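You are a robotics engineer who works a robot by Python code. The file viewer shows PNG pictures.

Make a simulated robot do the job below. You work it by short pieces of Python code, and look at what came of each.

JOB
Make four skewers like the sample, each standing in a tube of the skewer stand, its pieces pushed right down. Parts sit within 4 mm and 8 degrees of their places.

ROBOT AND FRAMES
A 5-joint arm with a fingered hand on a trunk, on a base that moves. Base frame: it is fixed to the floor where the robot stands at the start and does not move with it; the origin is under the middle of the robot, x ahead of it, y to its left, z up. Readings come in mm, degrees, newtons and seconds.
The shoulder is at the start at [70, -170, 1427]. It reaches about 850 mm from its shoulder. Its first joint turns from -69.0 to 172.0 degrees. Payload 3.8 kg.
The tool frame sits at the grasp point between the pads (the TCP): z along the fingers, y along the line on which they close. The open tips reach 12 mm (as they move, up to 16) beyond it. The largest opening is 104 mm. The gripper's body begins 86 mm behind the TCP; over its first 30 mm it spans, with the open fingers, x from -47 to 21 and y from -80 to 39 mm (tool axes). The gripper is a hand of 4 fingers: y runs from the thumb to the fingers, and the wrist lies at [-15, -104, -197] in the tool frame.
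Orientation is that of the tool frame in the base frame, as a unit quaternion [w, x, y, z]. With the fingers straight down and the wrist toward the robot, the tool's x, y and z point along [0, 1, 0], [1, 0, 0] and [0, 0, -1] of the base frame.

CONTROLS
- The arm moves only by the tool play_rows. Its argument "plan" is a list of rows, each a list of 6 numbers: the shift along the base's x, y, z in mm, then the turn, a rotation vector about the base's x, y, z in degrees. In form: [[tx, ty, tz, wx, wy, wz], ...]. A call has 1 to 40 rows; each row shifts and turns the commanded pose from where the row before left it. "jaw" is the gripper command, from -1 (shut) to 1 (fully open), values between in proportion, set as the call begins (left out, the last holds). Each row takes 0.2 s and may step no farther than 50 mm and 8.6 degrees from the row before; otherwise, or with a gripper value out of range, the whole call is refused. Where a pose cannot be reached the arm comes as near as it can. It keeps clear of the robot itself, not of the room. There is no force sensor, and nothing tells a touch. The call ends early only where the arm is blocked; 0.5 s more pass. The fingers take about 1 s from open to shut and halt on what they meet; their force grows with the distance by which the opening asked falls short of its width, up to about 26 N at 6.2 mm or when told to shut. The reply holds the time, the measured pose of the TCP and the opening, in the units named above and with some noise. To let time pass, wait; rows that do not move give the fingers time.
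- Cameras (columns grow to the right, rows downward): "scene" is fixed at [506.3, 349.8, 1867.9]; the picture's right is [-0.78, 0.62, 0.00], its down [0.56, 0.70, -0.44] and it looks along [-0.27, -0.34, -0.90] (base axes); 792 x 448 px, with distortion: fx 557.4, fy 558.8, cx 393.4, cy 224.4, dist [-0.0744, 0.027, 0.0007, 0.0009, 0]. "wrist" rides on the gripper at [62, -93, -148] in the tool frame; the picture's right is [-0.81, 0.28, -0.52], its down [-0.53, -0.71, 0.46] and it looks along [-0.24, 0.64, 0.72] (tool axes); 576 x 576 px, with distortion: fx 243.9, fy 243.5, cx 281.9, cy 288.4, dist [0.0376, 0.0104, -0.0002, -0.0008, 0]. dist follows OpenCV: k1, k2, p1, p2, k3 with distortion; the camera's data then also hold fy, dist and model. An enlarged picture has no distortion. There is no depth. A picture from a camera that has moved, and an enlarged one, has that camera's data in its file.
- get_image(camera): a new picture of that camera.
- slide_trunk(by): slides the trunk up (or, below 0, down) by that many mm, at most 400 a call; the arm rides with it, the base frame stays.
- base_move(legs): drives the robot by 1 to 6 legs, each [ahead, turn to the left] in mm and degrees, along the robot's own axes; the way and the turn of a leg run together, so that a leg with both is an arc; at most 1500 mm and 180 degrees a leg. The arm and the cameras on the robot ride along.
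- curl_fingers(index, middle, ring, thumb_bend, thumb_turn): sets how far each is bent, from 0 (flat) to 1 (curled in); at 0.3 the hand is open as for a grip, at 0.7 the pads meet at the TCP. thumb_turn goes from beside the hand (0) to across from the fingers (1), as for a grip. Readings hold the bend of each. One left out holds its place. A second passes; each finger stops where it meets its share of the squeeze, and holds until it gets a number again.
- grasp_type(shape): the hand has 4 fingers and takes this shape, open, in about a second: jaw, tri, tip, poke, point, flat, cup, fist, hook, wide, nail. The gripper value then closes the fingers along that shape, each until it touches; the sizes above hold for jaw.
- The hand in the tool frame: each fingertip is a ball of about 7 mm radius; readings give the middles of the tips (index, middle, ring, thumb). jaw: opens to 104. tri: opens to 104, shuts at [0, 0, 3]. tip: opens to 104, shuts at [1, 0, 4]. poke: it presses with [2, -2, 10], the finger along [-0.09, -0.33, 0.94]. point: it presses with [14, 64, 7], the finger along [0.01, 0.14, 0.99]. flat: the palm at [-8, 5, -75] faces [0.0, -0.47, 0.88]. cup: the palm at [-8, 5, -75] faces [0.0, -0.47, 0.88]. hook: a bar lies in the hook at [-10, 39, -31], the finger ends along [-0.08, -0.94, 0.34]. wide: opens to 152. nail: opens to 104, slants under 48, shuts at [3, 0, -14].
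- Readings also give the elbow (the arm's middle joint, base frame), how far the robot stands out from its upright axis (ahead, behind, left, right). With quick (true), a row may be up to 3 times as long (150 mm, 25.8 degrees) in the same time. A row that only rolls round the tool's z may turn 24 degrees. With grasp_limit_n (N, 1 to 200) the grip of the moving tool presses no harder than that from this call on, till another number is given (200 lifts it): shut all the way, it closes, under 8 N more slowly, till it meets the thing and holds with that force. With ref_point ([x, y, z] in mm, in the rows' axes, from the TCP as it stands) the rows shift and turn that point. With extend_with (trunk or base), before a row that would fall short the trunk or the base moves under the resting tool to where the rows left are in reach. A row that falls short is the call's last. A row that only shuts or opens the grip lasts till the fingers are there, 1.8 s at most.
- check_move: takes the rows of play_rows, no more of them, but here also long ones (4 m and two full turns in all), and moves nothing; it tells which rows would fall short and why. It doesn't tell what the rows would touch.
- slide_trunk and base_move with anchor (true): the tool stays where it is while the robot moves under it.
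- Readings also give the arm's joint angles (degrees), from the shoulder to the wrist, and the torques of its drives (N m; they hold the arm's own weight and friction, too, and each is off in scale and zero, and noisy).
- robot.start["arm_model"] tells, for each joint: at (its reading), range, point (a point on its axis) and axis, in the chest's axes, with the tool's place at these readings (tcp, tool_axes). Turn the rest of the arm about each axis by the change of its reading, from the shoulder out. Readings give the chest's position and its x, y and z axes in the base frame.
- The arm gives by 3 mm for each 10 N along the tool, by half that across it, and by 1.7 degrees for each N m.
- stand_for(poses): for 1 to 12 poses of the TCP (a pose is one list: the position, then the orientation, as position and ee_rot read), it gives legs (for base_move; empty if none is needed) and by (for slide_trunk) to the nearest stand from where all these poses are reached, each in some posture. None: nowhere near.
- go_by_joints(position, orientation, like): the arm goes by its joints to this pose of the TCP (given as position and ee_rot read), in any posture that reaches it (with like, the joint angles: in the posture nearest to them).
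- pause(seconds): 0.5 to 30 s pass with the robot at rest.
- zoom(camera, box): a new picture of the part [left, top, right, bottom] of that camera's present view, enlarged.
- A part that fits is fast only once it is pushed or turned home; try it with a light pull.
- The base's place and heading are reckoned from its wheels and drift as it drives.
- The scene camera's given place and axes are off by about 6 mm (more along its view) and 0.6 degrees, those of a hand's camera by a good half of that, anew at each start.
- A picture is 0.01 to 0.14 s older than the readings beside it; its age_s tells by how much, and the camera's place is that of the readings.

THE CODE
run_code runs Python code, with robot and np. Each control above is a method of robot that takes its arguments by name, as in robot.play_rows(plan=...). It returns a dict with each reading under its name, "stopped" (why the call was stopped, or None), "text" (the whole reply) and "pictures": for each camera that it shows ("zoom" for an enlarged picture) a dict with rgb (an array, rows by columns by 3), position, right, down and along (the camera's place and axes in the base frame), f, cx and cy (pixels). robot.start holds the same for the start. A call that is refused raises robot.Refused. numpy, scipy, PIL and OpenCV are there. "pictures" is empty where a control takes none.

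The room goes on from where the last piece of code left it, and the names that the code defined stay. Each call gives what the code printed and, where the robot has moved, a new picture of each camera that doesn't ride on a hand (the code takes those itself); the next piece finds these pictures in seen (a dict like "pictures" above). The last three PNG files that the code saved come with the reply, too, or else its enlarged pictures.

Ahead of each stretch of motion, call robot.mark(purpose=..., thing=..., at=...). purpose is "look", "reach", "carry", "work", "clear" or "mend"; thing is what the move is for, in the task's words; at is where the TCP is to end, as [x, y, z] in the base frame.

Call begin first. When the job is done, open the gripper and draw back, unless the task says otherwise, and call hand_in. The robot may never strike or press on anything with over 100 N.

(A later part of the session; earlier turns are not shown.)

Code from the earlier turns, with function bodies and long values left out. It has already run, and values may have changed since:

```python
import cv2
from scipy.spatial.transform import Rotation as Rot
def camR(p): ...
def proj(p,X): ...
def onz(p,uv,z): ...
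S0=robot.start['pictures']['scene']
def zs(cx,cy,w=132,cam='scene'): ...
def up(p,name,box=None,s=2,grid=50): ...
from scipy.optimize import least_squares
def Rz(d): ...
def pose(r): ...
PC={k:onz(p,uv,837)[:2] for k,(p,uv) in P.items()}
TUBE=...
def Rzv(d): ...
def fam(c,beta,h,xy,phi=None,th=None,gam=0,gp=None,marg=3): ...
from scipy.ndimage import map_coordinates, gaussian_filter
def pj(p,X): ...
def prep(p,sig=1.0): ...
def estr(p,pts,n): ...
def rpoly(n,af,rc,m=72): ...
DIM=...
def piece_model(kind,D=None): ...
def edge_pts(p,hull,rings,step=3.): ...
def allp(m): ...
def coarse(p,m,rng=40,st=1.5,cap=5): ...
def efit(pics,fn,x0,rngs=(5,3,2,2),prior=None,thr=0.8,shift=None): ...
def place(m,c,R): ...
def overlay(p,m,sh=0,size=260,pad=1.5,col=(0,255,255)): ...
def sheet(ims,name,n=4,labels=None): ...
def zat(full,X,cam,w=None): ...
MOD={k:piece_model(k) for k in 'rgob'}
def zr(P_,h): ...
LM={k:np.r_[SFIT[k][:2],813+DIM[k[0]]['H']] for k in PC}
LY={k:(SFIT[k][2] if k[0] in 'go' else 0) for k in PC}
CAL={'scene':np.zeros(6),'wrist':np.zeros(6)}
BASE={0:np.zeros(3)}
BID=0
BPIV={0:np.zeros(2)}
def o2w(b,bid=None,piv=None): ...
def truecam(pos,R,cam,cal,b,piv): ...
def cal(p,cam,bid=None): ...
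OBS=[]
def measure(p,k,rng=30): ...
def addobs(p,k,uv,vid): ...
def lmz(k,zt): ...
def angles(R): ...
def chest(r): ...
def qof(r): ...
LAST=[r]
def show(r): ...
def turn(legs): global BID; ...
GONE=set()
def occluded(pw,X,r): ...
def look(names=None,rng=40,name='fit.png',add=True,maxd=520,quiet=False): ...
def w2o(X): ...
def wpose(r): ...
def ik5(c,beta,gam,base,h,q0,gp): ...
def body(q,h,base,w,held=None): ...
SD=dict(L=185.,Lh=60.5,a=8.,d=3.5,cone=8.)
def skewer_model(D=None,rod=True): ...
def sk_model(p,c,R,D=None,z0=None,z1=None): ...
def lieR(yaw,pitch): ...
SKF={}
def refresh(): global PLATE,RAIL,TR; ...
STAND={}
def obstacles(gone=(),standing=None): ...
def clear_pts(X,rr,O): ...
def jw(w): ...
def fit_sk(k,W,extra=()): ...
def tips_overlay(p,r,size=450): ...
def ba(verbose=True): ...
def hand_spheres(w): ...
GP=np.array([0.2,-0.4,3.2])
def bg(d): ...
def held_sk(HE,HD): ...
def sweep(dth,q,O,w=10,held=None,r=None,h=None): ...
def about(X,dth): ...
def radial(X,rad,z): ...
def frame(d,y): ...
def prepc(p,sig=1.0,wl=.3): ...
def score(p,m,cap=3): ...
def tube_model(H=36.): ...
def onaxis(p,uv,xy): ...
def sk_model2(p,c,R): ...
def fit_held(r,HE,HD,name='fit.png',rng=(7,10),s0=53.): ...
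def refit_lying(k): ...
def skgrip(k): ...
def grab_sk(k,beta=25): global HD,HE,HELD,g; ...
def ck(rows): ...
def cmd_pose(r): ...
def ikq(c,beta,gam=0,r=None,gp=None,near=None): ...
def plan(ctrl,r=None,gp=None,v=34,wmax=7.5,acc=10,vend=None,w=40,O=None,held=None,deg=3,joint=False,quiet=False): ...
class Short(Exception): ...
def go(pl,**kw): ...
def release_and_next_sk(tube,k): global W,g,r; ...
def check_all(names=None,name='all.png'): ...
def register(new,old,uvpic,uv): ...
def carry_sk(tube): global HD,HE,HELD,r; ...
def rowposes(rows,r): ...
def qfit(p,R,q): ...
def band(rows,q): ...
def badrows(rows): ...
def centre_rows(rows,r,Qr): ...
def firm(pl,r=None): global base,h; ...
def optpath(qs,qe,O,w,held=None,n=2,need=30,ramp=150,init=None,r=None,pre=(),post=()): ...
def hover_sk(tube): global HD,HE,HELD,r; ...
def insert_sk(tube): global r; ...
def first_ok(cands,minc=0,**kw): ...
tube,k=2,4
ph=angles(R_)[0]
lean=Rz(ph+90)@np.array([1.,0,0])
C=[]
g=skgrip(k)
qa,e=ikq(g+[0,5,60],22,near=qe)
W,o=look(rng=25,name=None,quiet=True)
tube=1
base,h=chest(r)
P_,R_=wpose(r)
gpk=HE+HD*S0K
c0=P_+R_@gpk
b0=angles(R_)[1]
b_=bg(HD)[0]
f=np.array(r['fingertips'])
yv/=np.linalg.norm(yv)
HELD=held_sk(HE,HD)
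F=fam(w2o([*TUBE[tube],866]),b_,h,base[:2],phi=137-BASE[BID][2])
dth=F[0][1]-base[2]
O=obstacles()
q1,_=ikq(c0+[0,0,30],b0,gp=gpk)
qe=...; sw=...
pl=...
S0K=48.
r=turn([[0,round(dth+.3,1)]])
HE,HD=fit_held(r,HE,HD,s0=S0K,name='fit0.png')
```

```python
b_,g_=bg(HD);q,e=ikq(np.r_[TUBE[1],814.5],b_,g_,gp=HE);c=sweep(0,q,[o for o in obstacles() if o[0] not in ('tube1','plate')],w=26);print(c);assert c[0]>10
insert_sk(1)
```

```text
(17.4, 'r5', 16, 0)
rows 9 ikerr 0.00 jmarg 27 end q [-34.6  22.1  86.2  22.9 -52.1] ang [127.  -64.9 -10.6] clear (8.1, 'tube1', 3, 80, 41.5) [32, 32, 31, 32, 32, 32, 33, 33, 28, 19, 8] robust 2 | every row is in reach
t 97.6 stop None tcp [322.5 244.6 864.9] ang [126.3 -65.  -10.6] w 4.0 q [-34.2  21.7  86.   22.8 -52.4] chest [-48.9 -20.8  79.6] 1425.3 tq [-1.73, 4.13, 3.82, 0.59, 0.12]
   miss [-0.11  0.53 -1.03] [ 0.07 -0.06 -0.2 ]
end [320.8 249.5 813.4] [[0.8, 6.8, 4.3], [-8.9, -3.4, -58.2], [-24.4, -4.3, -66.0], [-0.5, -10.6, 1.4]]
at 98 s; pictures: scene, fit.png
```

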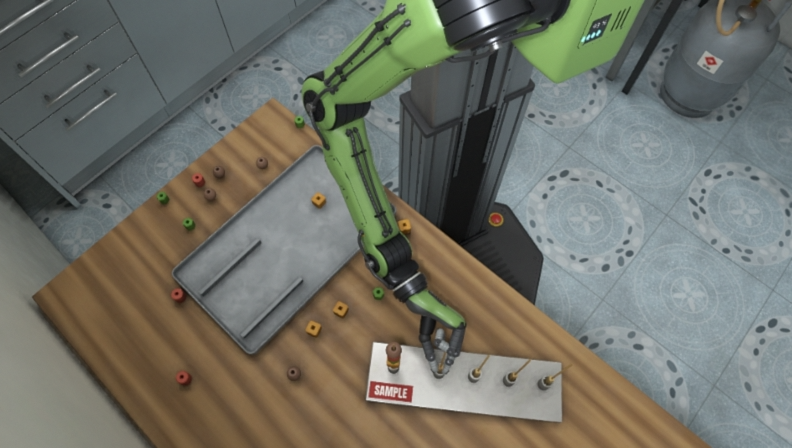

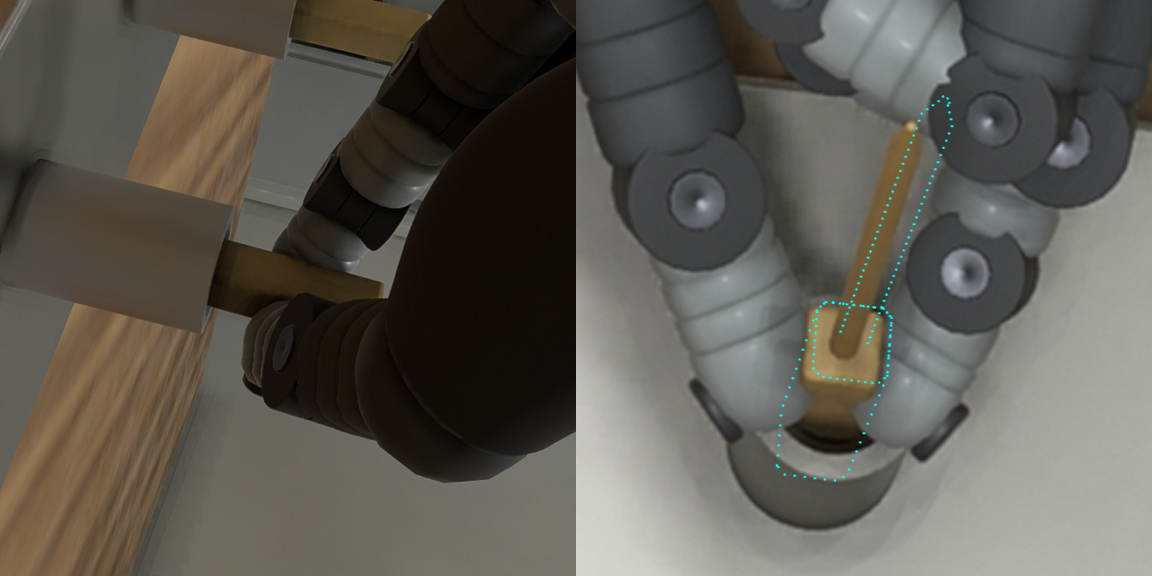

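```python
robot.mark(purpose='clear',thing='skewer',at=[float(v) for v in w2o([290,200,900])])
r=show(robot.play_rows(plan=[[0,0,0,0,0,0]],jaw=jw(30)));STAND[1]=0;print(r['fingertips'])
PW={'o':23.1,'g':19.6,'r':22.6,'b':27.2};PH={'o':22.6,'g':22.,'r':25.,'b':24.};ZT0=800.7
def gripc(k): return np.r_[LM[k][:2],LM[k][2]-DIM[k[0]]['H']/2+.6]
def options(k,gone,beta=-52,hs=(1425,1370,1320),extra=12,xy=None):
    base,h=chest(LAST[0]);xy=xy or base[:2];O=obstacles(gone=list(gone)+[k]);A,t_=o2w(BASE[BID]);n=DIM[k[0]]['n'];out=[]
    phs=np.arange(20,200,5.) if n==0 else [LY[k]+i*360/n+d for i in range(-1,4) for d in (0,) if 20<LY[k]+i*360/n<200]
    for hh in hs:
        for ph in phs:
            for ph_,th,q in fam(w2o(gripc(k)),beta,hh,xy,phi=ph-BASE[BID][2],marg=6):
                if q[1]<0 or q[2]<25 or th>92 or th<-15:continue
                X,rr,ID=body(q,hh,(xy[0],xy[1],th),round(PW[k[0]]+extra));a,b=clear_pts(X@A.T+t_,rr,O);out.append((round(float(b[0]),1),b[1],int(ID[b[2]]),hh,round(float(ph)),round(float(th)),q))
    return out
SEQ=['o1','r5','g3','b4','o2','g2','r4','b3','o3','g4','r2','b2','o4','g1','r1','b1']
def table(seq):
    gone=[]
    for k in seq:
        o=options(k,gone);print(k,LM[k],round(LY[k]))
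        for hh in (1425,1370,1320):
            s=[x for x in o if x[3]==hh];s=s[::max(1,len(s)//9)]
            print('    ',hh,' '.join('%d/%d:%.0f%s'%(x[4],x[5],x[0],'' if x[0]>7 else '(%s,%d)'%x[1:3]) for x in s))
        gone.append(k)
table(['o1','g3','r5','b4','o2','g2','r4','b3','o3','g4','r2','b2','o4','g1','r1','b1'])
```

```text
t 99.5 stop None tcp [322.8 244.5 864.6] ang [126.2 -65.  -10.5] w 32.9 q [-34.2  21.7  86.   22.8 -52.3] chest [-48.8 -20.7  79.6] 1425.3 tq [-1.89, 4.06, 4.58, 0.8, 0.17]
[[-0.5, 21.9, 3.6], [-9.0, -3.9, -46.9], [-25.7, -7.4, -55.9], [0.1, -23.0, 2.1]]
o1 [391.5  36.5 822.5] 23
     1425 113/61:11
     1370 113/57:11
     1320 113/53:11
g3 [313.6  55.8 822.4] 44
     1425 104/55:8
     1370 104/54:8
     1320 104/52:8
r5 [280.2  49.2 825.3] 0
     1425 95/48:34 100/52:33 105/56:32 110/60:27 115/64:25 120/68:24 125/71:27 130/75:34 135/79:33 140/83:26 145/87:17 150/92:13
     1370 95/48:34 100/52:33 105/55:32 110/58:27 115/61:25 120/64:24 125/67:27 130/70:34 135/73:33
     1320 95/48:34 100/51:33 105/53:32 110/56:27 115/58:25 120/60:24 125/62:27
b4 [533.6  81.6 824.3] 0
     1425 80/38:13 85/46:14 90/52:15 95/56:16 100/60:17 105/64:20 110/67:21 115/70:23 120/74:25 125/77:24 130/82:22
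     1370 80/38:13 85/46:14 90/51:15 95/55:16 100/58:17 105/60:20 110/63:21 115/65:23 120/67:25 125/70:24 130/73:22 135/76:22 140/80:20 145/85:18
     1320 80/39:13 85/46:14 90/50:15 95/53:16 100/56:17 105/57:20 110/59:21 115/60:23 120/62:25 125/64:24 130/66:22 135/68:22 140/70:20 145/73:18 150/77:17 155/82:17 160/91:17
o2 [455.4  35.  822.6] 27
     1425 117/65:8
     1370 117/60:8
     1320 117/55:8
g2 [ 535.  -314.   822.4] 20
     1425 80/43:6(b1,5)
     1370 80/34:6(b1,5)
     1320 80/29:6(b1,5)
r4 [702.3 -37.8 825.4] 0
     1425 
     1370 65/41:22 70/49:27 75/54:36 80/57:43 85/60:37 90/63:27 95/68:20
     1320 20/81:60 25/83:58 30/89:54 65/43:22 70/49:27 75/52:36 80/55:43 85/57:37 90/58:27 95/60:20 100/63:19 105/66:19
b3 [ 331.4 -344.   824.1] 0
     1425 35/-10:12 40/-4:11 45/1:10 50/5:10 55/8:10 60/12:10 65/15:10 70/18:10 75/21:11 80/25:11 85/28:12 90/33:13 95/38:15 100/46:16
     1370 35/-10:12 40/-5:11 45/-1:10 50/3:10 55/5:10 60/8:10 65/10:10 70/13:10 75/15:11 80/17:11 85/20:12 90/23:13 95/26:14 100/30:16 105/35:17 110/41:19 115/51:20
     1320 35/-10:12 40/-5:11 45/-2:10 50/1:10 55/3:10 60/5:10 65/6:10 70/8:10 75/9:11 80/11:11 85/13:12 90/15:13 95/17:14 100/20:16 105/22:17 110/26:19 115/30:20
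o3 [ 288.9 -182.1  834.6] 14
     1425 104/44:44
     1370 104/36:44
     1320 
g4 [ 203.9 -384.3  822.4] -4
     1425 56/3:28
     1370 56/-3:28
     1320 56/-7:28
r2 [ 630.  -186.8  825.3] 0
     1425 55/24:-6(rim,3) 60/32:-6(rim,3) 65/38:-6(rim,3) 70/43:-4(rim,3) 75/47:-3(rim,3) 80/51:-2(rim,3)
     1370 50/9:-7(rim,3) 55/25:-6(rim,3) 60/32:-6(rim,3) 65/36:-6(rim,3) 70/40:-4(rim,3) 75/42:-3(rim,3) 80/45:-2(rim,3) 85/48:-1(rim,3) 90/51:0(rim,3) 95/54:1(rim,3)
     1320 50/11:-7(rim,3) 55/26:-6(rim,3) 60/32:-6(rim,3) 65/35:-6(rim,3) 70/38:-4(rim,3) 75/40:-3(rim,3) 80/41:-2(rim,3) 85/43:-1(rim,3) 90/45:0(rim,3) 95/47:1(rim,3) 100/50:1(rim,1) 105/53:-1(rail,1) 110/59:-2(rail,1)
b2 [ 419.4 -385.1  824.1] 0
     1425 30/-14:2(b1,1) 35/-5:3(b1,1) 40/2:6(b1,1) 45/7:8 50/11:10 55/15:12 60/18:13 65/21:15 70/24:16 75/28:18 80/32:20
     1370 30/-13:2(b1,1) 35/-5:3(b1,1) 40/1:6(b1,1) 45/5:8 50/9:10 55/11:12 60/14:13 65/16:15 70/19:16 75/21:18 80/24:20 85/27:23 90/30:25 95/35:27
     1320 30/-13:2(b1,1) 35/-4:3(b1,1) 40/1:6(b1,1) 45/5:8 50/7:10 55/9:12 60/11:13 65/12:15 70/14:16 75/15:18 80/17:20 85/19:23 90/22:25 95/25:27 100/28:26 105/32:24 110/39:22
o4 [181.7 -25.7 822.7] 67
     1425 
     1370 
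     1320 
g1 [ 549.2 -405.7  822.4] 0
     1425 
     1370 60/27:12
     1320 60/23:12
r1 [ 465.4 -394.6  825.3] 0
     1425 30/-13:-0(b1,1) 35/-2:-2(b1,1) 40/5:-5(b1,1) 45/11:-6(b1,1) 50/15:-8(b1,1) 55/19:-8(b1,1) 60/22:-8(b1,1) 65/26:-10(b1,1) 70/29:-10(b1,1) 75/34:-10(b1,1)
     1370 30/-13:-0(b1,1) 35/-2:-2(b1,1) 40/5:-5(b1,1) 45/9:-6(b1,1) 50/13:-8(b1,1) 55/15:-8(b1,1) 60/18:-8(b1,1) 65/20:-10(b1,1) 70/23:-10(b1,1) 75/25:-10(b1,1) 80/28:-8(b1,1) 85/32:-6(b1,1) 90/37:-4(b1,1)
     1320 30/-12:-0(b1,1) 35/-1:-2(b1,1) 40/5:-5(b1,1) 45/9:-6(b1,1) 50/11:-8(b1,1) 55/13:-8(b1,1) 60/15:-8(b1,1) 65/16:-10(b1,1) 70/18:-10(b1,1) 75/20:-10(b1,1) 80/22:-9(b1,1) 85/24:-6(b1,1) 90/27:-4(b1,1) 95/30:-1(b1,0) 100/35:0(b1,0)
b1 [ 463.9 -348.3  824.1] 0
     1425 35/-8:26 40/1:24 45/8:24 50/13:26 55/17:26 60/21:27 65/24:27 70/27:28 75/31:29 80/35:30 85/40:32
     1370 35/-8:26 40/1:24 45/7:24 50/12:26 55/15:26 60/18:27 65/20:27 70/22:28 75/25:29 80/27:30 85/30:32 90/33:34 95/37:36 100/43:39
     1320 35/-7:26 40/2:24 45/7:24 50/11:26 55/13:26 60/15:27 65/17:27 70/18:28 75/20:29 80/22:30 85/24:32 90/26:34 95/28:36 100/31:39 105/35:42 110/40:43
at 100 s; pictures: scene
```

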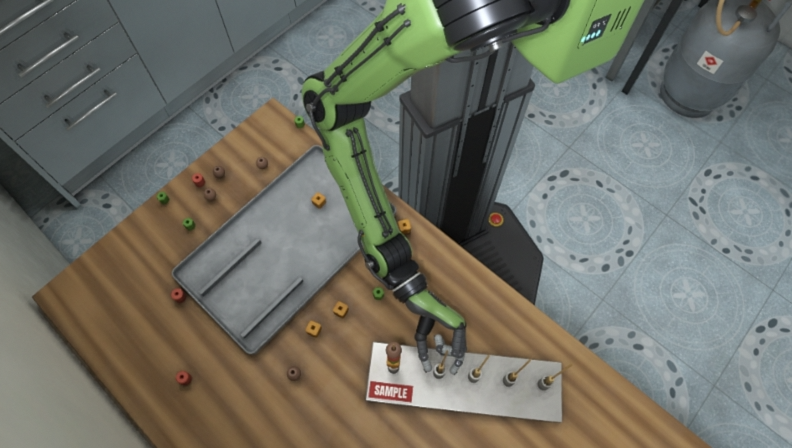

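```python
LM['o3']=(lambda o:o+(LM['o3']-o)*(825.5-o[2])/(LM['o3'][2]-o[2]))(S0['position']);PC['o3']=LM['o3'][:2].copy()
ZTIP=999.6;TIP={}
def fit_tip(k,size=330,rng=8):
    T=np.r_[TUBE[k],ZTIP];p=cal(zs(*proj(S0,T-[0,0,35]),100),'scene');prepc(p,1.3,.45);piv=np.r_[TUBE[k],828.]
    z0=max(ZTIP-80,875.5+sum([22.6,22,25,24][:STAND.get(k,0)])+3)
    def fn(x,j=0):
        t=T+[x[0],x[1],0];F=frame(t-piv,np.array([0,1.,0]));c=t-F[:,2]*SD['L'];m=sk_model2(p,c,F);L=sk_model(p,c,F,z0=z0-814.4)[1]
        return np.zeros((0,3)),L[:2]+m[1][2:5]
    G=[(a,b) for a in np.arange(-rng,rng+.1,.4) for b in np.arange(-rng,rng+.1,.4) if a*a+b*b<=rng*rng]
    lab=cv2.cvtColor(p['rgb'].astype(np.float32)/255,cv2.COLOR_RGB2Lab);Yl=lab[...,0]*.6+lab[...,2];blob=gaussian_filter(Yl,1.6)-gaussian_filter(Yl,5)
    U=pj(p,T+np.c_[G,np.zeros(len(G))]);bl=map_coordinates(blob,[U[:,1],U[:,0]],order=1);C=np.argsort(-bl)[:60]
    i=max(C,key=lambda i:score(p,fn(G[i]),3)*max(bl[i],.1))
    u=U[i];w=4;x0,y0=int(round(u[0])),int(round(u[1]));B=np.maximum(blob[y0-w:y0+w+1,x0-w:x0+w+1]-.6*bl[i],0);yy,xx=np.mgrid[-w:w+1,-w:w+1]
    uv=np.array([x0+(B*xx).sum()/B.sum(),y0+(B*yy).sum()/B.sum()]);TIP[k]=onz(p,uv,ZTIP-.3);x=(TIP[k]-T)[:2];print('tip',k,TIP[k],'lean',x,round(float(bl[i]),1))
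    return overlay(p,fn(x),size=size,pad=1.6)
sheet([fit_tip(k) for k in (1,2,3,4)],'fit.png',4)
base,h=chest(r);A,t_=o2w(BASE[BID])
for tube in (1,2,3,4):
    st={k:(4 if k<tube else 0) for k in (1,2,3,4) if k!=tube};O=obstacles(standing=st)
    ph,th,q=fam(w2o([*TUBE[tube],887]),-52,h,base[:2],phi=135-BASE[BID][2])[0];o=[]
    for z in (1035,1000,950,887):
        ph2,_,q=fam(w2o([*TUBE[tube],z]),-52,h,base[:2],th=th)[0];X,rr,ID=body(q,h,(base[0],base[1],th),36);a,b=clear_pts(X@A.T+t_,rr,O)
        a2_,b2=clear_pts((X@A.T+t_)[ID>5],rr[ID>5],[('rod',TUBE[tube],TUBE[tube],1.7,1000)]);o.append((z,ph2,q,round(b[0]),b[1],round(b2[0],1)))
    print(tube,th);[print('   ',x) for x in o]
```

```text
tip 1 [320.3 248.7 999.3] lean [-0.5 -0.2] 16.1
tip 2 [275.  295.2 999.3] lean [0.1 0.4] 21.1
tip 3 [228.8 340.8 999.3] lean [-0.2  0.5] 18.6
tip 4 [182.7 386.6 999.3] lean [-0.3  0.5] 10.6
1 81.26
    (1035, np.float64(206.46), array([-60.5,  96.6,  97.5,  51.8, -30.6]), 64, 'rod0', np.float64(59.6))
    (1000, np.float64(183.44), array([-56.5,  79.4, 104.5,  32.7, -26.3]), 28, 'rod0', np.float64(28.2))
    (950, np.float64(150.43), array([-48.8,  50.4, 111.3,   4.8, -29.2]), 22, 'stack0', np.float64(8.1))
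    (887, np.float64(134.59), array([-40.3,  30.3, 102.9,  -0.7, -38.6]), 24, 'rod2', np.float64(8.0))
Traceback (most recent call last):
  File "code67", line 22, in <module>
    ph2,_,q=fam(w2o([*TUBE[tube],z]),-52,h,base[:2],th=th)[0];X,rr,ID=body(q,h,(base[0],base[1],th),36);a,b=clear_pts(X@A.T+t_,rr,O)
            ~~~~~~~~~~~~~~~~~~~~~~~~~~~~~~~~~~~~~~~~~~~~~~^^^
IndexError: list index out of range
at 100 s; pictures: fit.png
```

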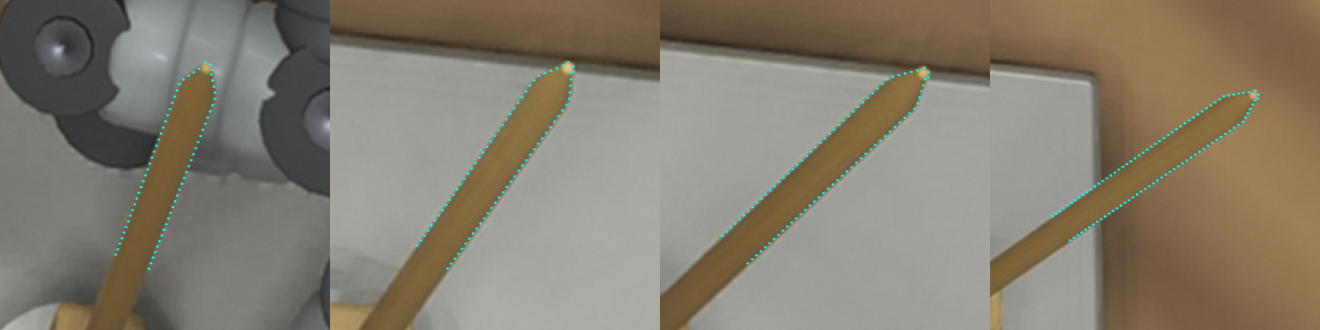

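```python
BETA=-52.;H1=1470.
def recheck(k):
    p=prep(cal(zs(*proj(S0,LM[k]-[0,0,10]),132),'scene'));uv,e,ok,sc,im,x=measure(p,k,12);d=onz(p,uv,LM[k][2])-LM[k];print('scene',k,d,ok,round(sc,1));return np.linalg.norm(d)<1 and ok>.7
def withdraw(dth,w,qgoal=None,zmin=900):
    "draw the open hand off the skewer to a place from which the base can turn"
    r=LAST[0];P_,R_=wpose(r);c0=P_+R_@GP;ph,b0,g0=angles(R_);lean=Rz(ph+90)@np.array([1.,0,0]);O=obstacles();best=[]
    q1,_=ikq(c0+lean*24+[0,0,5],b0,g0)
    for da in (0,-4,-8,-12,-16,-20):
        for rad in (410,400,390,380,365):
            for z in {max(zmin,c0[2]-25),max(zmin,c0[2]+8)}:
                q,e=ikq(radial(about(c0,da),rad,z),BETA,near=q1)
                if e>.3 or q[1]<4 or q[0]<-58 or q[2]>138:continue
                cost=np.abs(q-q1).sum()+(np.abs(q-qgoal).sum() if qgoal is not None else 0);best.append((cost,q,da,rad,z))
    best.sort(key=lambda b:b[0])
    for cost,q,da,rad,z in best:
        sw=sweep(dth,q,O,w=w)
        if sw[0]<28:continue
        pl=plan([{'q':q1},{'q':q1+(q-q1)*.25},{'q':q}],O=O,w=w,joint=True,acc=9,quiet=True)
        if pl['ok'] and pl['cl'][0]>=min(3,pl['prof'][0]-1.2):print('withdraw',da,rad,z,q,'sweep',sw,pl['cl'],pl['prof'][::8],pl['rob']);return firm(pl)
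    raise RuntimeError('no way back')
def to_piece(k,phi,wopen,extra=13,dz=0.,beta=None,hov=38):
    global r,W
    beta=beta or BETA;r=LAST[0];base,h=chest(r);g=gripc(k)+[0,0,dz];F=[f for f in fam(w2o(g),beta,h,base[:2],phi=phi-BASE[BID][2]) if f[2][1]>-3];print(F);dth=F[0][1]-base[2]
    pl=withdraw(dth,wopen,F[0][2]);robot.mark(purpose='clear',thing='skewer',at=[float(v) for v in pl['p']]);r=go(pl)
    assert sweep(dth,qof(r),obstacles(),w=wopen)[0]>22
    robot.mark(purpose='reach',thing=NAME[k[0]],at=[float(v) for v in w2o(g)])
    r=turn([[0,round(dth,1)]]);relook()
    hover_piece(k,extra,dz,beta,hov)
NAME={'o':'orange piece','g':'green piece','r':'red piece','b':'brown piece'}
def relook(rng=60,name=None,names=None):
    n=len(OBS);W,o=look(names,rng=rng,name=name,quiet=True);print('seen',[(k,v[2]) for k,v in o.items()])
    if len(OBS)>n: locate()
    return W,o
def locate():
    "the present base place from the hand camera's landmarks"
    os=[o for o in OBS if o['cam']=='wrist' and o['bid']==BID];b0=BASE[BID].copy();last=max(o['vid'] for o in os)
    def f(b):
        out=[]
        for o in os:
            P_,R_=truecam(o['pos'],o['R'],'wrist',CAL['wrist'],b,BPIV[BID]);Xc=(LM[o['k']]-P_)@R_;d=np.linalg.norm(Xc)
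            out+=list((Xc[:2]/Xc[2]-o['xy'])*Xc[2]**2/d/(.3+d*.001)*(1 if o['vid']==last else .4))
        return np.r_[out,(b-b0)/[2,2,.5]]
    s=least_squares(f,b0,loss='soft_l1');BASE[BID]=s.x
    with np.printoptions(precision=2):print('base',s.x,'res',np.abs(s.fun).max().round(1))
def hover_piece(k,extra=13,dz=0.,beta=None,hov=38):
    global r,W
    beta=beta or BETA;r=LAST[0];g=gripc(k)+[0,0,dz];w=round(PW[k[0]]+extra);O=obstacles()
    qe,e=ikq(g+[0,0,hov],beta);assert e<.3
    pl=plan([{'q':qe}],O=O,w=w,joint=True)
    if pl['cl'][0]<min(28,pl['prof'][-1]-1):pl=plan(optpath(qof(r),qe,O,w,n=2,need=40,ramp=150)+[{'q':qe}],O=O,w=w,joint=True)
    pl=firm(pl);assert pl['cl'][0]>min(18,pl['prof'][-1]-2)
    r=go(pl,jaw=jw(w));print(r['fingertips']);W,o=relook(30,'look.png');aim(k,W)
def aim(k,W):
    "the piece's place as the hand camera sees it"
    global AIM
    p=prep(cal(zs(*proj(W,LM[k]-[0,0,10]),96,'wrist'),'wrist'));uv,e,ok,sc,im,x=measure(p,k,25);X=onz(p,uv,LM[k][2]);print('wrist',k,X-LM[k],x,ok)
    ps=prep(cal(zs(*proj(S0,LM[k]+[0,0,10]),132),'scene'));m=place(MOD[k[0]],LM[k],Rz(LY[k]));recheck(k)
    sheet([overlay(p,m,x[:2],size=450,pad=2.5),tips_overlay(dict(ps,rgb=cv2.addWeighted(ps['rgb'],1.2,ps['rgb'],0,0)),LAST[0])],'fit.png',2);AIM=X-LM[k]
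assert recheck('o1')
to_piece('o1',LY['o1']+90,33)
```

```text
scene o1 [0.1 0.1 0. ] 1.0 4.3
[(np.float64(112.83), np.float64(61.28), array([-38.9,  26.4,  81.7,  18.7, -41.4]))]
withdraw -12 380 900 [-57.8  38.7 103.4  19.1 -42.3] sweep (69.3, 'stack0', 3, 0) (10.0, 'hdl1', 3, 2, 39.6) [10, 11, 14, 15, 18, 23, 30, 33, 40, 52, 69] 1
   centred [0.  0.2 0.2 0.2 0.2] half width [0.8 0.7 0.6 0.7]
t 101.7 stop None tcp [297.  131.7 901.4] ang [148.4 -52.2   0.1] w 32.9 q [-57.7  38.5 103.6  18.7 -42.4] chest [-48.5 -20.7  79.6] 1425.0 tq [-5.19, 3.58, 3.67, 0.72, 0.12]
   miss [-0.98  2.45 -0.73] [ 0.11 -0.13 -0.13]
t 103.3 stop None tcp [329.5  17.6 902.7] ang [130.4 -52.1  -0.2] w 32.9 q [-57.6  38.5 103.6  18.7 -42.4] chest [-48.6 -20.3  61.7] 1425.0 tq [-5.52, 4.48, 3.84, 0.62, 0.2]
seen [('g3', np.True_), ('o1', np.True_), ('o2', np.True_), ('o4', np.True_), ('b4', np.True_), ('r5', np.True_)]
base [-2.22  1.6   0.32] res 0.5
rows 6 ikerr 0.00 jmarg 8 end q [-44.7  33.3  90.1  17.5 -38.2] ang [119.2 -52.    0. ] clear (22.6, 'o1', 0, 80, 41.8) [70, 65, 60, 56, 52, 48, 42, 37, 32, 27, 23] robust 2 | every row is in reach
t 104.9 stop None tcp [389.7  32.3 852.3] ang [119.1 -52.2   0.2] w 37.7 q [-44.8  32.8  90.2  17.4 -38.9] chest [-48.7 -20.8  61.7] 1425.0 tq [-3.41, 5.6, 3.6, 0.6, 0.17]
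   miss [-1.99  0.7  -0.17] [-0.02 -0.23  0.06]
[[-0.6, 24.9, 4.2], [-9.0, -3.9, -46.9], [-25.7, -7.4, -55.9], [-0.5, -26.0, 2.6]]
seen [('g3', False), ('o1', np.True_), ('o2', np.True_), ('b4', np.True_), ('r5', np.True_)]
base [-1.48  2.04  0.28] res 1.2
wrist o1 [-1.  -1.4  0. ] [-4.2 -2.2 -0.1] 0.85
scene o1 [0.1 0.1 0. ] 0.95 4.0
at 105 s; pictures: scene, look.png, fit.png
```

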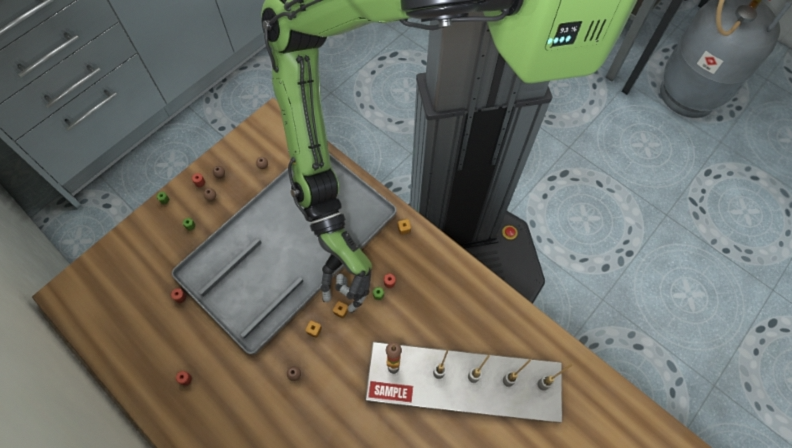

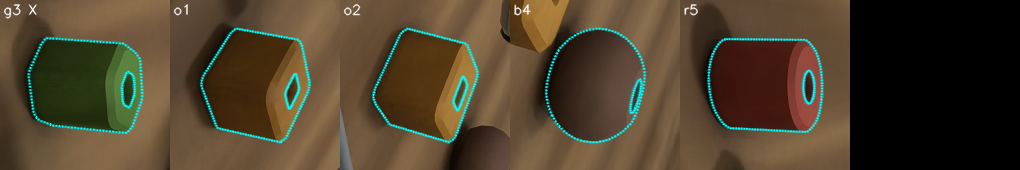

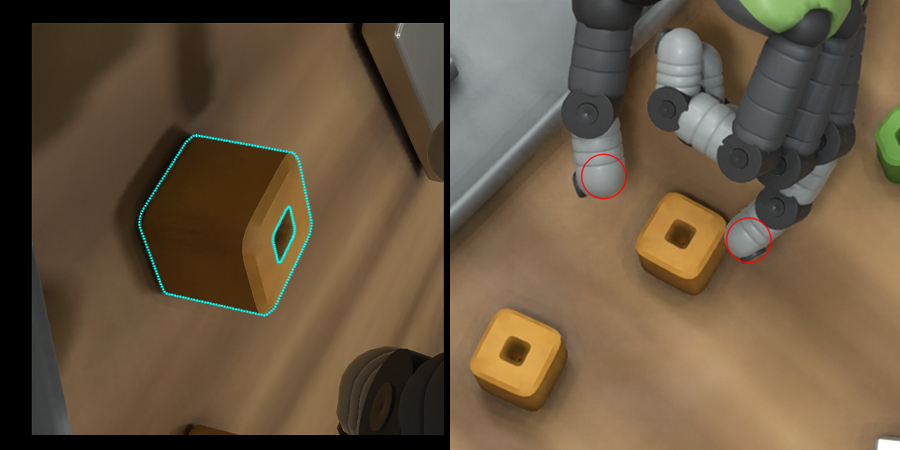

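```python
def grab_piece(k,dz=0.,beta=None,force=7.5,off=(0,0,0),extra=13):
    global r,HC,HR,CUR
    beta=beta or BETA;g=gripc(k)+[0,0,dz]+np.array(off);w=round(PW[k[0]]+extra)
    pl=firm(plan([np.r_[g+[0,0,18],beta],np.r_[g,beta]],O=obstacles([k]),w=w,vend=6))
    robot.mark(purpose='reach',thing=NAME[k[0]],at=[float(v) for v in pl['p']])
    r=go(pl);P_,R_=wpose(r);f=np.array(r['fingertips']);d=P_+R_@(f[0]+f[3])/2-g;print('off',d)
    if abs(d[2])>2.6 or np.linalg.norm(d)>4: raise Short()
    close_piece(k,force)
def close_piece(k,force=7.5):
    global r,HC,HR,CUR
    r=show(robot.play_rows(plan=[[0,0,0,0,0,0]],jaw=-1,grasp_limit_n=force));print(r['fingertips'])
    P_,R_=wpose(r);GONE.add(k);CUR=k;f=np.array(r['fingertips']);HC=R_.T@(LM[k]-[0,0,DIM[k[0]]['H']/2]-P_);HC[1]=(f[0,1]+f[3,1])/2+.4;HR=R_.T@Rz(LY[k])
    fit_piece()
def mid_model(kind): 
    m=MOD[kind];H=DIM[kind]['H'];rings=[g+[0,0,H/2] for g in m[1]]
    return m[0]+[0,0,H/2],rings
def top_ring(kind):
    D=DIM[kind];return zr(rpoly(0,13.9,0,36) if kind=='b' else rpoly(D['n'],D['af']-3.4,max(D['rc']-1.2,.1)),D['H']/2)
def fit_piece(name='fit.png',extra=None):
    "pose of the held piece from both cameras"
    global HC,HR,PICS
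    r=LAST[0];kind=CUR[0];P_,R_=wpose(r);c0=P_+R_@HC;F0=R_@HR;M=mid_model(kind);H=DIM[kind]['H']
    W=cal(robot.get_image(camera='wrist')['pictures']['wrist'],'wrist')
    pics=[prepc(cal(zs(*proj(W,c0-[0,0,8]),96,'wrist'),'wrist'),1.,.4),prepc(cal(zs(*proj(S0,c0),110),'scene'),1.,.6)];PICS=pics
    def pz(x): return c0+x[:3],Rot.from_rotvec(np.radians(x[3:6])).as_matrix()@F0
    MS=(M[0],M[1]+[top_ring(kind)]);MW=(M[0],[])
    def fn(x,j): return place(MS if j else MW,*pz(x))
    s,_=coarse(pics[1],(np.zeros((0,3)),fn(np.zeros(6),1)[1]),rng=14,st=1.);top=c0+F0[:,2]*H/2;x=np.zeros(8);x[:3]=onz(pics[1],pj(pics[1],top)[0]+s,top[2])-top
    s,_=coarse(pics[0],fn(x,0),rng=20,st=1.5,cap=2.5);x[6:]=s;xi=x.copy()
    x,e,ok=efit(pics,fn,x,rngs=(6,5,3,2,2),shift=lambda x,j:x[6:]*(1-j),prior=lambda x:np.r_[(x[:6]-xi[:6])*[.2,.2,0,.08,.08,.05],np.full(40,(x[2]-xi[2])*3),x[6:]*.01],thr=.6)
    c,F=pz(x);v=c-pics[1]['position'];v/=np.linalg.norm(v);J=pj(pics[0],c+v)[0]-pj(pics[0],c)[0];t=J@x[6:]/(J@J);x[:3]+=v*t;x[6:]-=J*t;c,F=pz(x)
    HC=R_.T@(c-P_);HR=R_.T@F;yaw=np.degrees(np.arctan2(F[1,0],F[0,0]))
    print('piece',c,'tilt',np.degrees(F[:2,2]),'yaw %.0f'%yaw,'in hand',HC,np.array(bg(HR[:,2])),round(e,2),ok,'side view differs by %.1f mm'%(np.linalg.norm(x[6:])/np.linalg.norm(J)))
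    if name:sheet([overlay(pics[0],fn(x,0),size=500,pad=2.6),overlay(pics[1],fn(x,1),size=500,pad=2.2)],name,2)
    return c,F
grab_piece('o1')
```

```text
rows 5 ikerr 0.00 jmarg 21 end q [-39.2  26.7  81.5  19.2 -41.2] ang [113.8 -52.    0. ] clear (11.3, 'g3', 2, 80, 3.8) [41, 38, 35, 31, 28, 25, 22, 20, 17, 14, 11] robust 2 | every row is in reach
t 106.6 stop None tcp [392.   30.2 815.5] ang [113.8 -52.    0.2] w 37.7 q [-39.3  26.9  81.7  19.1 -41. ] chest [-48.9 -20.8  61.7] 1425.0 tq [-3.72, 5.44, 3.9, 0.66, 0.17]
   miss [ 1.16 -1.5   1.03] [-0.13 -0.01  0.19]
off [ 1.8 -1.4  1.5]
t 108.3 stop None tcp [392.   30.  815.5] ang [113.8 -52.    0.2] w 21.1 q [-39.4  26.9  81.7  19.1 -41. ] chest [-48.9 -20.8  61.7] 1425.0 tq [-3.14, 4.98, 3.62, 0.72, 0.17]
[[-0.3, 15.8, 2.9], [-7.4, -4.2, -51.8], [-24.6, -6.6, -59.4], [0.2, -17.6, 2.3]]
piece [394.4  33.3 811.1] tilt [1.4 2.1] yaw 23 in hand [ 1.3 -2.5  5.4] [-54.1  -2.2] 0.31 [np.float64(0.71), np.float64(0.57)] side view differs by 1.3 mm
at 108 s; pictures: scene, fit.png
```

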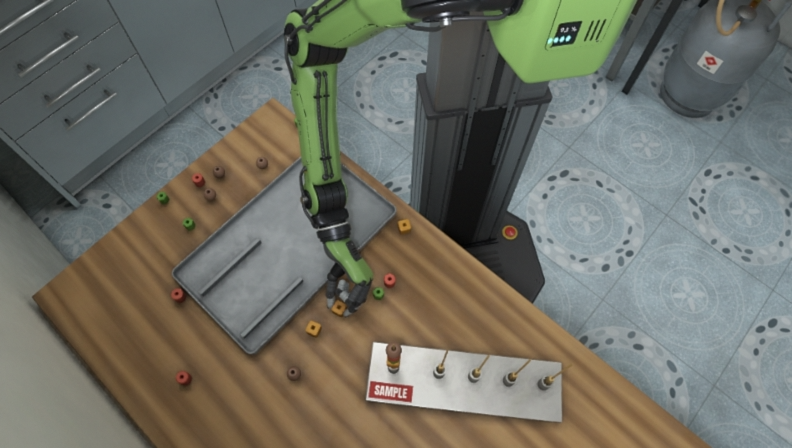

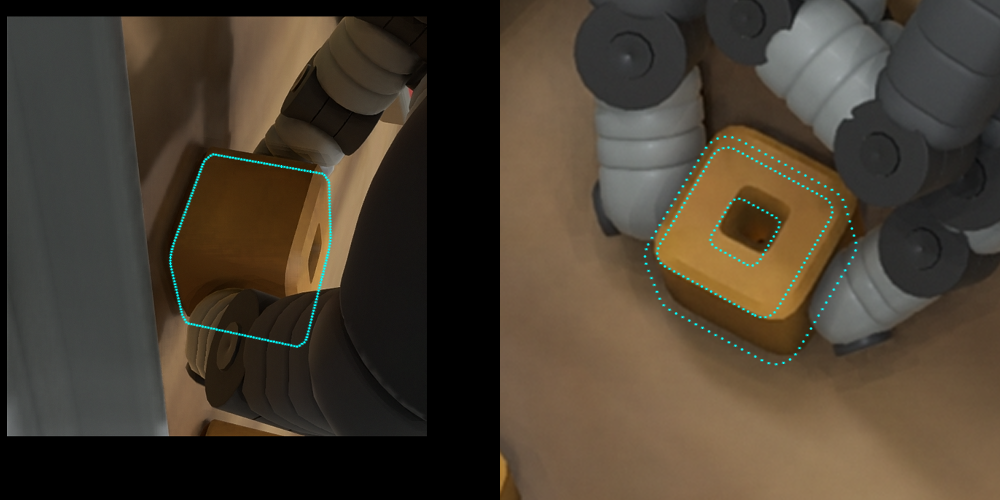

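```python
def hole_shift(p,ring,rng=22):
    L=gaussian_filter(cv2.cvtColor(p['rgb'].astype(np.float32)/255,cv2.COLOR_RGB2Lab)[...,0],.8);U=pj(p,ring);c=U.mean(0)
    g=np.arange(-rng,rng+.1,.5);S=np.stack(np.meshgrid(g,g),-1).reshape(-1,2)
    def v(k): Q=c+(U-c)*k+S[:,None];return map_coordinates(L,[Q[...,1].ravel(),Q[...,0].ravel()],order=1).reshape(len(S),-1)
    o=v(1.15);s=np.minimum(np.log((o+3)/(v(.85)+3)),.45).mean(1)+.5*np.minimum(np.log((v(1.5)+3)/(v(.45)+3)),.6).mean(1);return S[s.argmax()],s.max()
def fit_piece(name='fit.png',extra=None):
    "pose of the held piece from both cameras"
    global HC,HR,PICS
    r=LAST[0];kind=CUR[0];P_,R_=wpose(r);c0=P_+R_@HC;F0=R_@HR;M=mid_model(kind);H=DIM[kind]['H']
    W=cal(robot.get_image(camera='wrist')['pictures']['wrist'],'wrist')
    pics=[prepc(cal(zs(*proj(W,c0-[0,0,8]),96,'wrist'),'wrist'),1.,.4),prepc(cal(zs(*proj(S0,c0),110),'scene'),1.,.6)];PICS=pics
    def pz(x): return c0+x[:3],Rot.from_rotvec(np.radians(x[3:6])).as_matrix()@F0
    MS=(M[0],M[1]+([top_ring(kind)] if kind=='b' else []));MW=(M[0],[])
    def fn(x,j): return place(MS if j else MW,*pz(x))
    s,hs_=hole_shift(pics[1],fn(np.zeros(6),1)[1][0]);top=c0+F0[:,2]*H/2;top=onz(pics[1],pj(pics[1],top)[0]+s,top[2]);best=(-1,)
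    for a in np.arange(-9,9.1,1.5):
        for b in np.arange(-9,9.1,1.5):
            x=np.r_[0,0,0,a,b,0,0,0];x[:3]=top-pz(x)[1][:,2]*H/2-c0;sc=score(pics[1],fn(x,1),4)-.002*(a*a+b*b)
            if sc>best[0]:best=(sc,x)
    x=best[1];s,_=coarse(pics[0],fn(x,0),rng=20,st=1.5,cap=2.5);x[6:]=s;xi=x.copy()
    x,e,ok=efit(pics,fn,x,rngs=(4,3,3,2),shift=lambda x,j:x[6:]*(1-j),prior=lambda x:np.r_[(x[:6]-xi[:6])*[.2,.2,0,.08,.08,.05],np.full(40,(x[2]-xi[2])*3),x[6:]*.01],thr=.6)
    c,F=pz(x);v=c-pics[1]['position'];v/=np.linalg.norm(v);J=pj(pics[0],c+v)[0]-pj(pics[0],c)[0];t=J@x[6:]/(J@J);x[:3]+=v*t;x[6:]-=J*t;c,F=pz(x)
    HC=R_.T@(c-P_);HR=R_.T@F;yaw=np.degrees(np.arctan2(F[1,0],F[0,0]))
    print('piece',c,'tilt',np.degrees(F[:2,2]),'yaw %.0f'%yaw,'in hand',HC,np.array(bg(HR[:,2])),round(e,2),np.array(ok)*100,'hole %.2f'%hs_,'side view differs by %.1f mm'%(np.linalg.norm(x[6:])/np.linalg.norm(J)))
    if name:sheet([overlay(pics[0],fn(x,0),size=500,pad=2.6),overlay(pics[1],fn(x,1),size=500,pad=2.2)],name,2)
    return c,F
fit_piece('fit0.png')
def held_piece(): return HC[None],np.array([15.])
def trunk(by):
    h0=chest(LAST[0])[1];r=show(robot.slide_trunk(by=float(by)))
    if r['stopped'] or abs(chest(r)[1]-h0-by)>4:print(r['text']);raise Short()
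    return r
def carry_piece(tube,phi=135.,zpre=1032.):
    global r
    r=LAST[0];base,h=chest(r);b_,g_=bg(HR[:,2]);b_=float(np.clip(b_,-60,-46));g_=float(np.clip(g_,-10,10))
    ph,th,q=fam(w2o([*TUBE[tube],1016]),b_,H1,base[:2],phi=phi-BASE[BID][2],gam=g_,gp=HC)[0];dth=th-base[2];print('heading',th,q)
    robot.mark(purpose='carry',thing=NAME[CUR[0]],at=[float(v) for v in w2o([*TUBE[tube],887+23*STAND[tube]])])
    if abs(H1-h)>3:r=trunk(H1-h)
    O=obstacles();w=round(PW[CUR[0]]);qe,e=ikq(about([*TUBE[tube],zpre],-dth),b_,g_,gp=HC,near=q);assert e<.3
    pl=plan([{'q':qe}],O=O,w=w,held=held_piece(),joint=True)
    if pl['cl'][0]<min(28,pl['prof'][-1]-1,pl['prof'][0]-1):pl=plan(optpath(qof(r),qe,O,w,held_piece(),n=2,need=35,ramp=150)+[{'q':qe}],O=O,w=w,held=held_piece(),joint=True)
    pl=firm(pl);sw=sweep(dth,qe,O,w=w,held=held_piece());print('sweep',sw);assert pl['cl'][0]>min(14,pl['prof'][0]-1) and sw[0]>12
    r=go(pl);assert sweep(dth,qof(r),O,w=w,held=held_piece())[0]>10
    r=turn([[0,round(dth+.2,1)]]);print(r['fingertips'])
carry_piece(1)
W=cal(robot.get_image(camera='wrist')['pictures']['wrist'],'wrist');up(W,'w.png',s=1.4);c,F=fit_piece()
```

```text
piece [391.1  30.6 810.2] tilt [ 6.6 11.1] yaw 24 in hand [ 4.6 -3.6  2.8] [-61.7 -15.8] 0.23 [51. 84.] hole 0.73 side view differs by 0.0 mm
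heading 75.96 [-43.9  41.  113.4   5.7 -36.9]
t 109.4 stop None tcp [391.4  29.1 859.7] ang [113.5 -51.8   0.1] w 20.5 q [-39.3  26.9  81.5  19.3 -41. ] chest [-48.  -21.7  61.7] 1470.3 tq [-2.98, 5.15, 3.89, 0.61, 0.18]
rows 10 ikerr 0.00 jmarg 20 end q [-45.6  47.7 114.4   8.8 -33.7] ang [126.4 -60.  -10. ] clear (29.9, 'rod0', 0, 69, 38.1) [45, 51, 64, 76, 64, 53, 43, 37, 32, 31, 37] robust 2 | every row is in reach
sweep (21.9, 'rod1', 30, 14)
t 111.9 stop None tcp [ 377.3  148.1 1037. ] ang [126.1 -60.  -10.1] w 20.5 q [-45.6  47.6 114.1   9.1 -33.8] chest [-48.2 -21.6  61.7] 1470.3 tq [-0.76, 5.71, 4.28, 0.78, 0.12]
   miss [ 1.71  0.6  -0.68] [0.08 0.   0.05]
t 113.3 stop None tcp [ 320.1  249.2 1036.8] ang [140.2 -60.2 -10.4] w 20.5 q [-45.5  47.4 114.1   9.  -33.9] chest [-48.1 -22.1  76.3] 1470.3 tq [-1.16, 5.74, 4.45, 0.76, 0.18]
[[1.6, 16.0, 3.6], [-7.4, -2.9, -58.9], [-24.5, -4.0, -66.5], [0.2, -17.6, 2.3]]
piece [ 318.1  253.2 1032.6] tilt [ 2.2 -5.6] yaw 60 in hand [ 3.4 -0.9  2.5] [-56.8  -0.7] 0.4 [51. 82.] hole 0.62 side view differs by 0.1 mm
at 113 s; pictures: scene, fit0.png, w.png, fit.png
```

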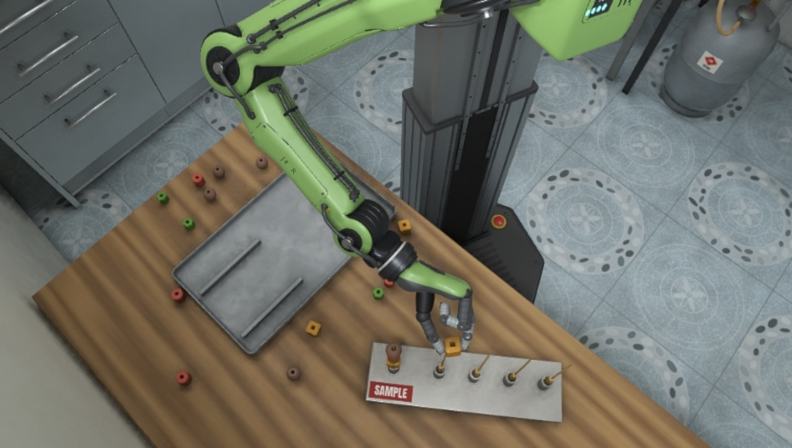

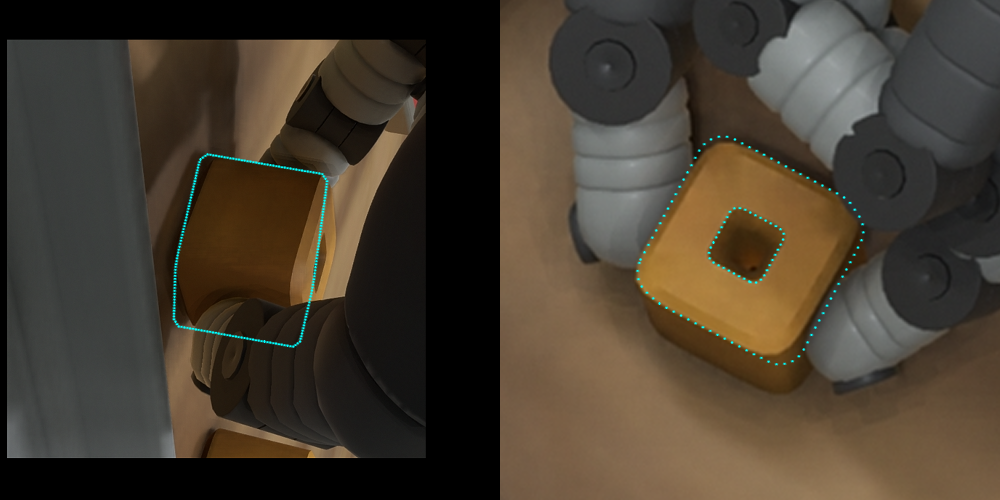

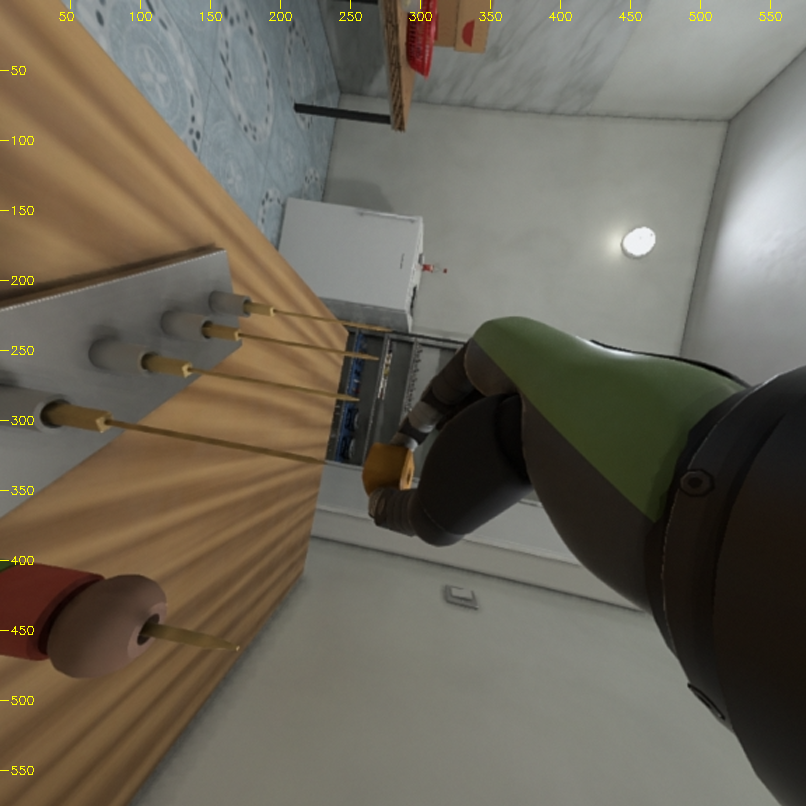

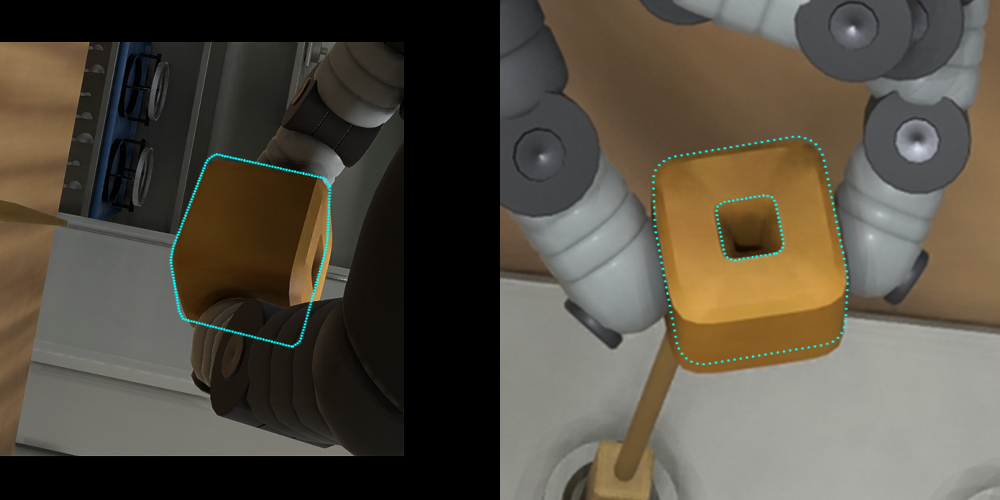

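```python
DH={'o':dict(n=4,af=23.0,H=22.4,hole=8.,rc=3.6,ch=1.6),'g':dict(n=6,af=19.4,H=22.,hole=7.8,rc=3,ch=1.5),'r':dict(n=0,af=22.6,H=25.,hole=8.05,rc=0,ch=1.6),'b':dict(n=0,af=27.3,H=23.6,hole=8.15,rc=0,ch=0)}
MH={k:piece_model(k,DH[k]) for k in DH}
def held_model(kind,p,c,F):
    D=DH[kind];H=D['H'];hull=MH[kind][0]+[0,0,H/2];rings=[];e=F.T@(p['position']-c)
    if (e[2]-H/2)/np.linalg.norm(e)>.08: rings.append(MH[kind][1][0]+[0,0,H/2])
    if kind=='b':
        if len(rings):rings.append(zr(rpoly(0,13.8,0,36),H/2))
    else:
        A=rpoly(D['n'],D['af'],D['rc']);a0=np.arctan2(e[1],e[0]);an=(np.arctan2(A[:,1],A[:,0])-a0+np.pi)%(2*np.pi)-np.pi;i=np.argsort(an);i=i[np.abs(an[i])<1.15]
        rings.append(zr(A[i],H/2-D['ch']))
    return hull,rings
def prepl(p,sig=1.):
    "edges of log brightness and of colour ratios"
    p['R']=camR(p);I=np.log(p['rgb'].astype(np.float32)+6);ch=np.stack([I.mean(-1)*22,(I[...,0]-I[...,1])*70,(I[...,1]-I[...,2])*30],-1)
    gx=np.stack([gaussian_filter(ch[...,i],sig,order=(0,1)) for i in range(3)],-1);gy=np.stack([gaussian_filter(ch[...,i],sig,order=(1,0)) for i in range(3)],-1)
    p['J']=np.stack([(gx*gx).sum(-1),(gx*gy).sum(-1),(gy*gy).sum(-1)],0);return p
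def fit_piece(name='fit.png',rng=9):
    "pose of the held piece from both cameras"
    global HC,HR,PICS
    r=LAST[0];kind=CUR[0];P_,R_=wpose(r);c0=P_+R_@HC;F0=R_@HR;H=DH[kind]['H']
    W=cal(robot.get_image(camera='wrist')['pictures']['wrist'],'wrist')
    pics=[prepl(cal(zs(*proj(W,c0-[0,0,8]),96,'wrist'),'wrist'),1.4),prepl(cal(zs(*proj(S0,c0),110),'scene'),1.2)];PICS=pics
    def pz(x): return c0+x[:3],Rot.from_rotvec(np.radians(x[3:6])).as_matrix()@F0
    ML=[held_model(kind,p,c0,F0) for p in pics]
    def fn(x,j): return place(ML[j],*pz(x))
    s,hs_=hole_shift(pics[1],fn(np.zeros(6),1)[1][0]);top=c0+F0[:,2]*H/2;top=onz(pics[1],pj(pics[1],top)[0]+s,top[2]);C=[]
    for a in np.arange(-rng,rng+.1,1.5):
        for b in np.arange(-rng,rng+.1,1.5):
            for y in ((-5,0,5) if DH[kind]['n'] else (0,)):
                x=np.r_[0,0,0,a,b,y,0,0];x[:3]=top-pz(x)[1][:,2]*H/2-c0;C.append((score(pics[1],fn(x,1),2.5),x))
    C.sort(key=lambda c:-c[0]);best=(-1,)
    for sc,x in C[:45]:
        s,c=coarse(pics[0],fn(x,0),rng=21,st=1.5,cap=2.);x[6:]=s
        if sc*c>best[0]:best=(sc*c,x)
    x=best[1];xi=x.copy()
    x,e,ok=efit(pics,fn,x,rngs=(3,3,2),shift=lambda x,j:x[6:]*(1-j),prior=lambda x:np.r_[(x[:6]-xi[:6])*[.2,.2,0,.08,.08,.05],np.full(40,(x[2]-xi[2])*3),x[6:]*.01],thr=.5)
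    c,F=pz(x);v=c-pics[1]['position'];v/=np.linalg.norm(v);J=pj(pics[0],c+v)[0]-pj(pics[0],c)[0];t=J@x[6:]/(J@J);x[:3]+=v*t;x[6:]-=J*t;c,F=pz(x)
    HC=R_.T@(c-P_);HR=R_.T@F;yaw=np.degrees(np.arctan2(F[1,0],F[0,0]))
    print('piece',c,'tilt',np.degrees(F[:2,2]),'yaw %.0f'%yaw,'in hand',HC,np.array(bg(HR[:,2])),round(e,2),np.array(ok)*100,'hole %.2f'%hs_,'side view differs by %.1f mm'%(np.linalg.norm(x[6:])/np.linalg.norm(J)))
    if name:sheet([overlay(pics[0],fn(x,0),x[6:],size=500,pad=2.),overlay(pics[1],fn(x,1),size=500,pad=1.8)],name,2)
    return c,F
c,F=fit_piece()
```

```text
piece [ 318.8  254.1 1032.7] tilt [-0.9 -9.1] yaw 58 in hand [ 2.7 -1.1  3.4] [-52.2  -2. ] 0.47 [85. 91.] hole 0.63 side view differs by 0.6 mm
at 113 s; pictures: fit.png
```

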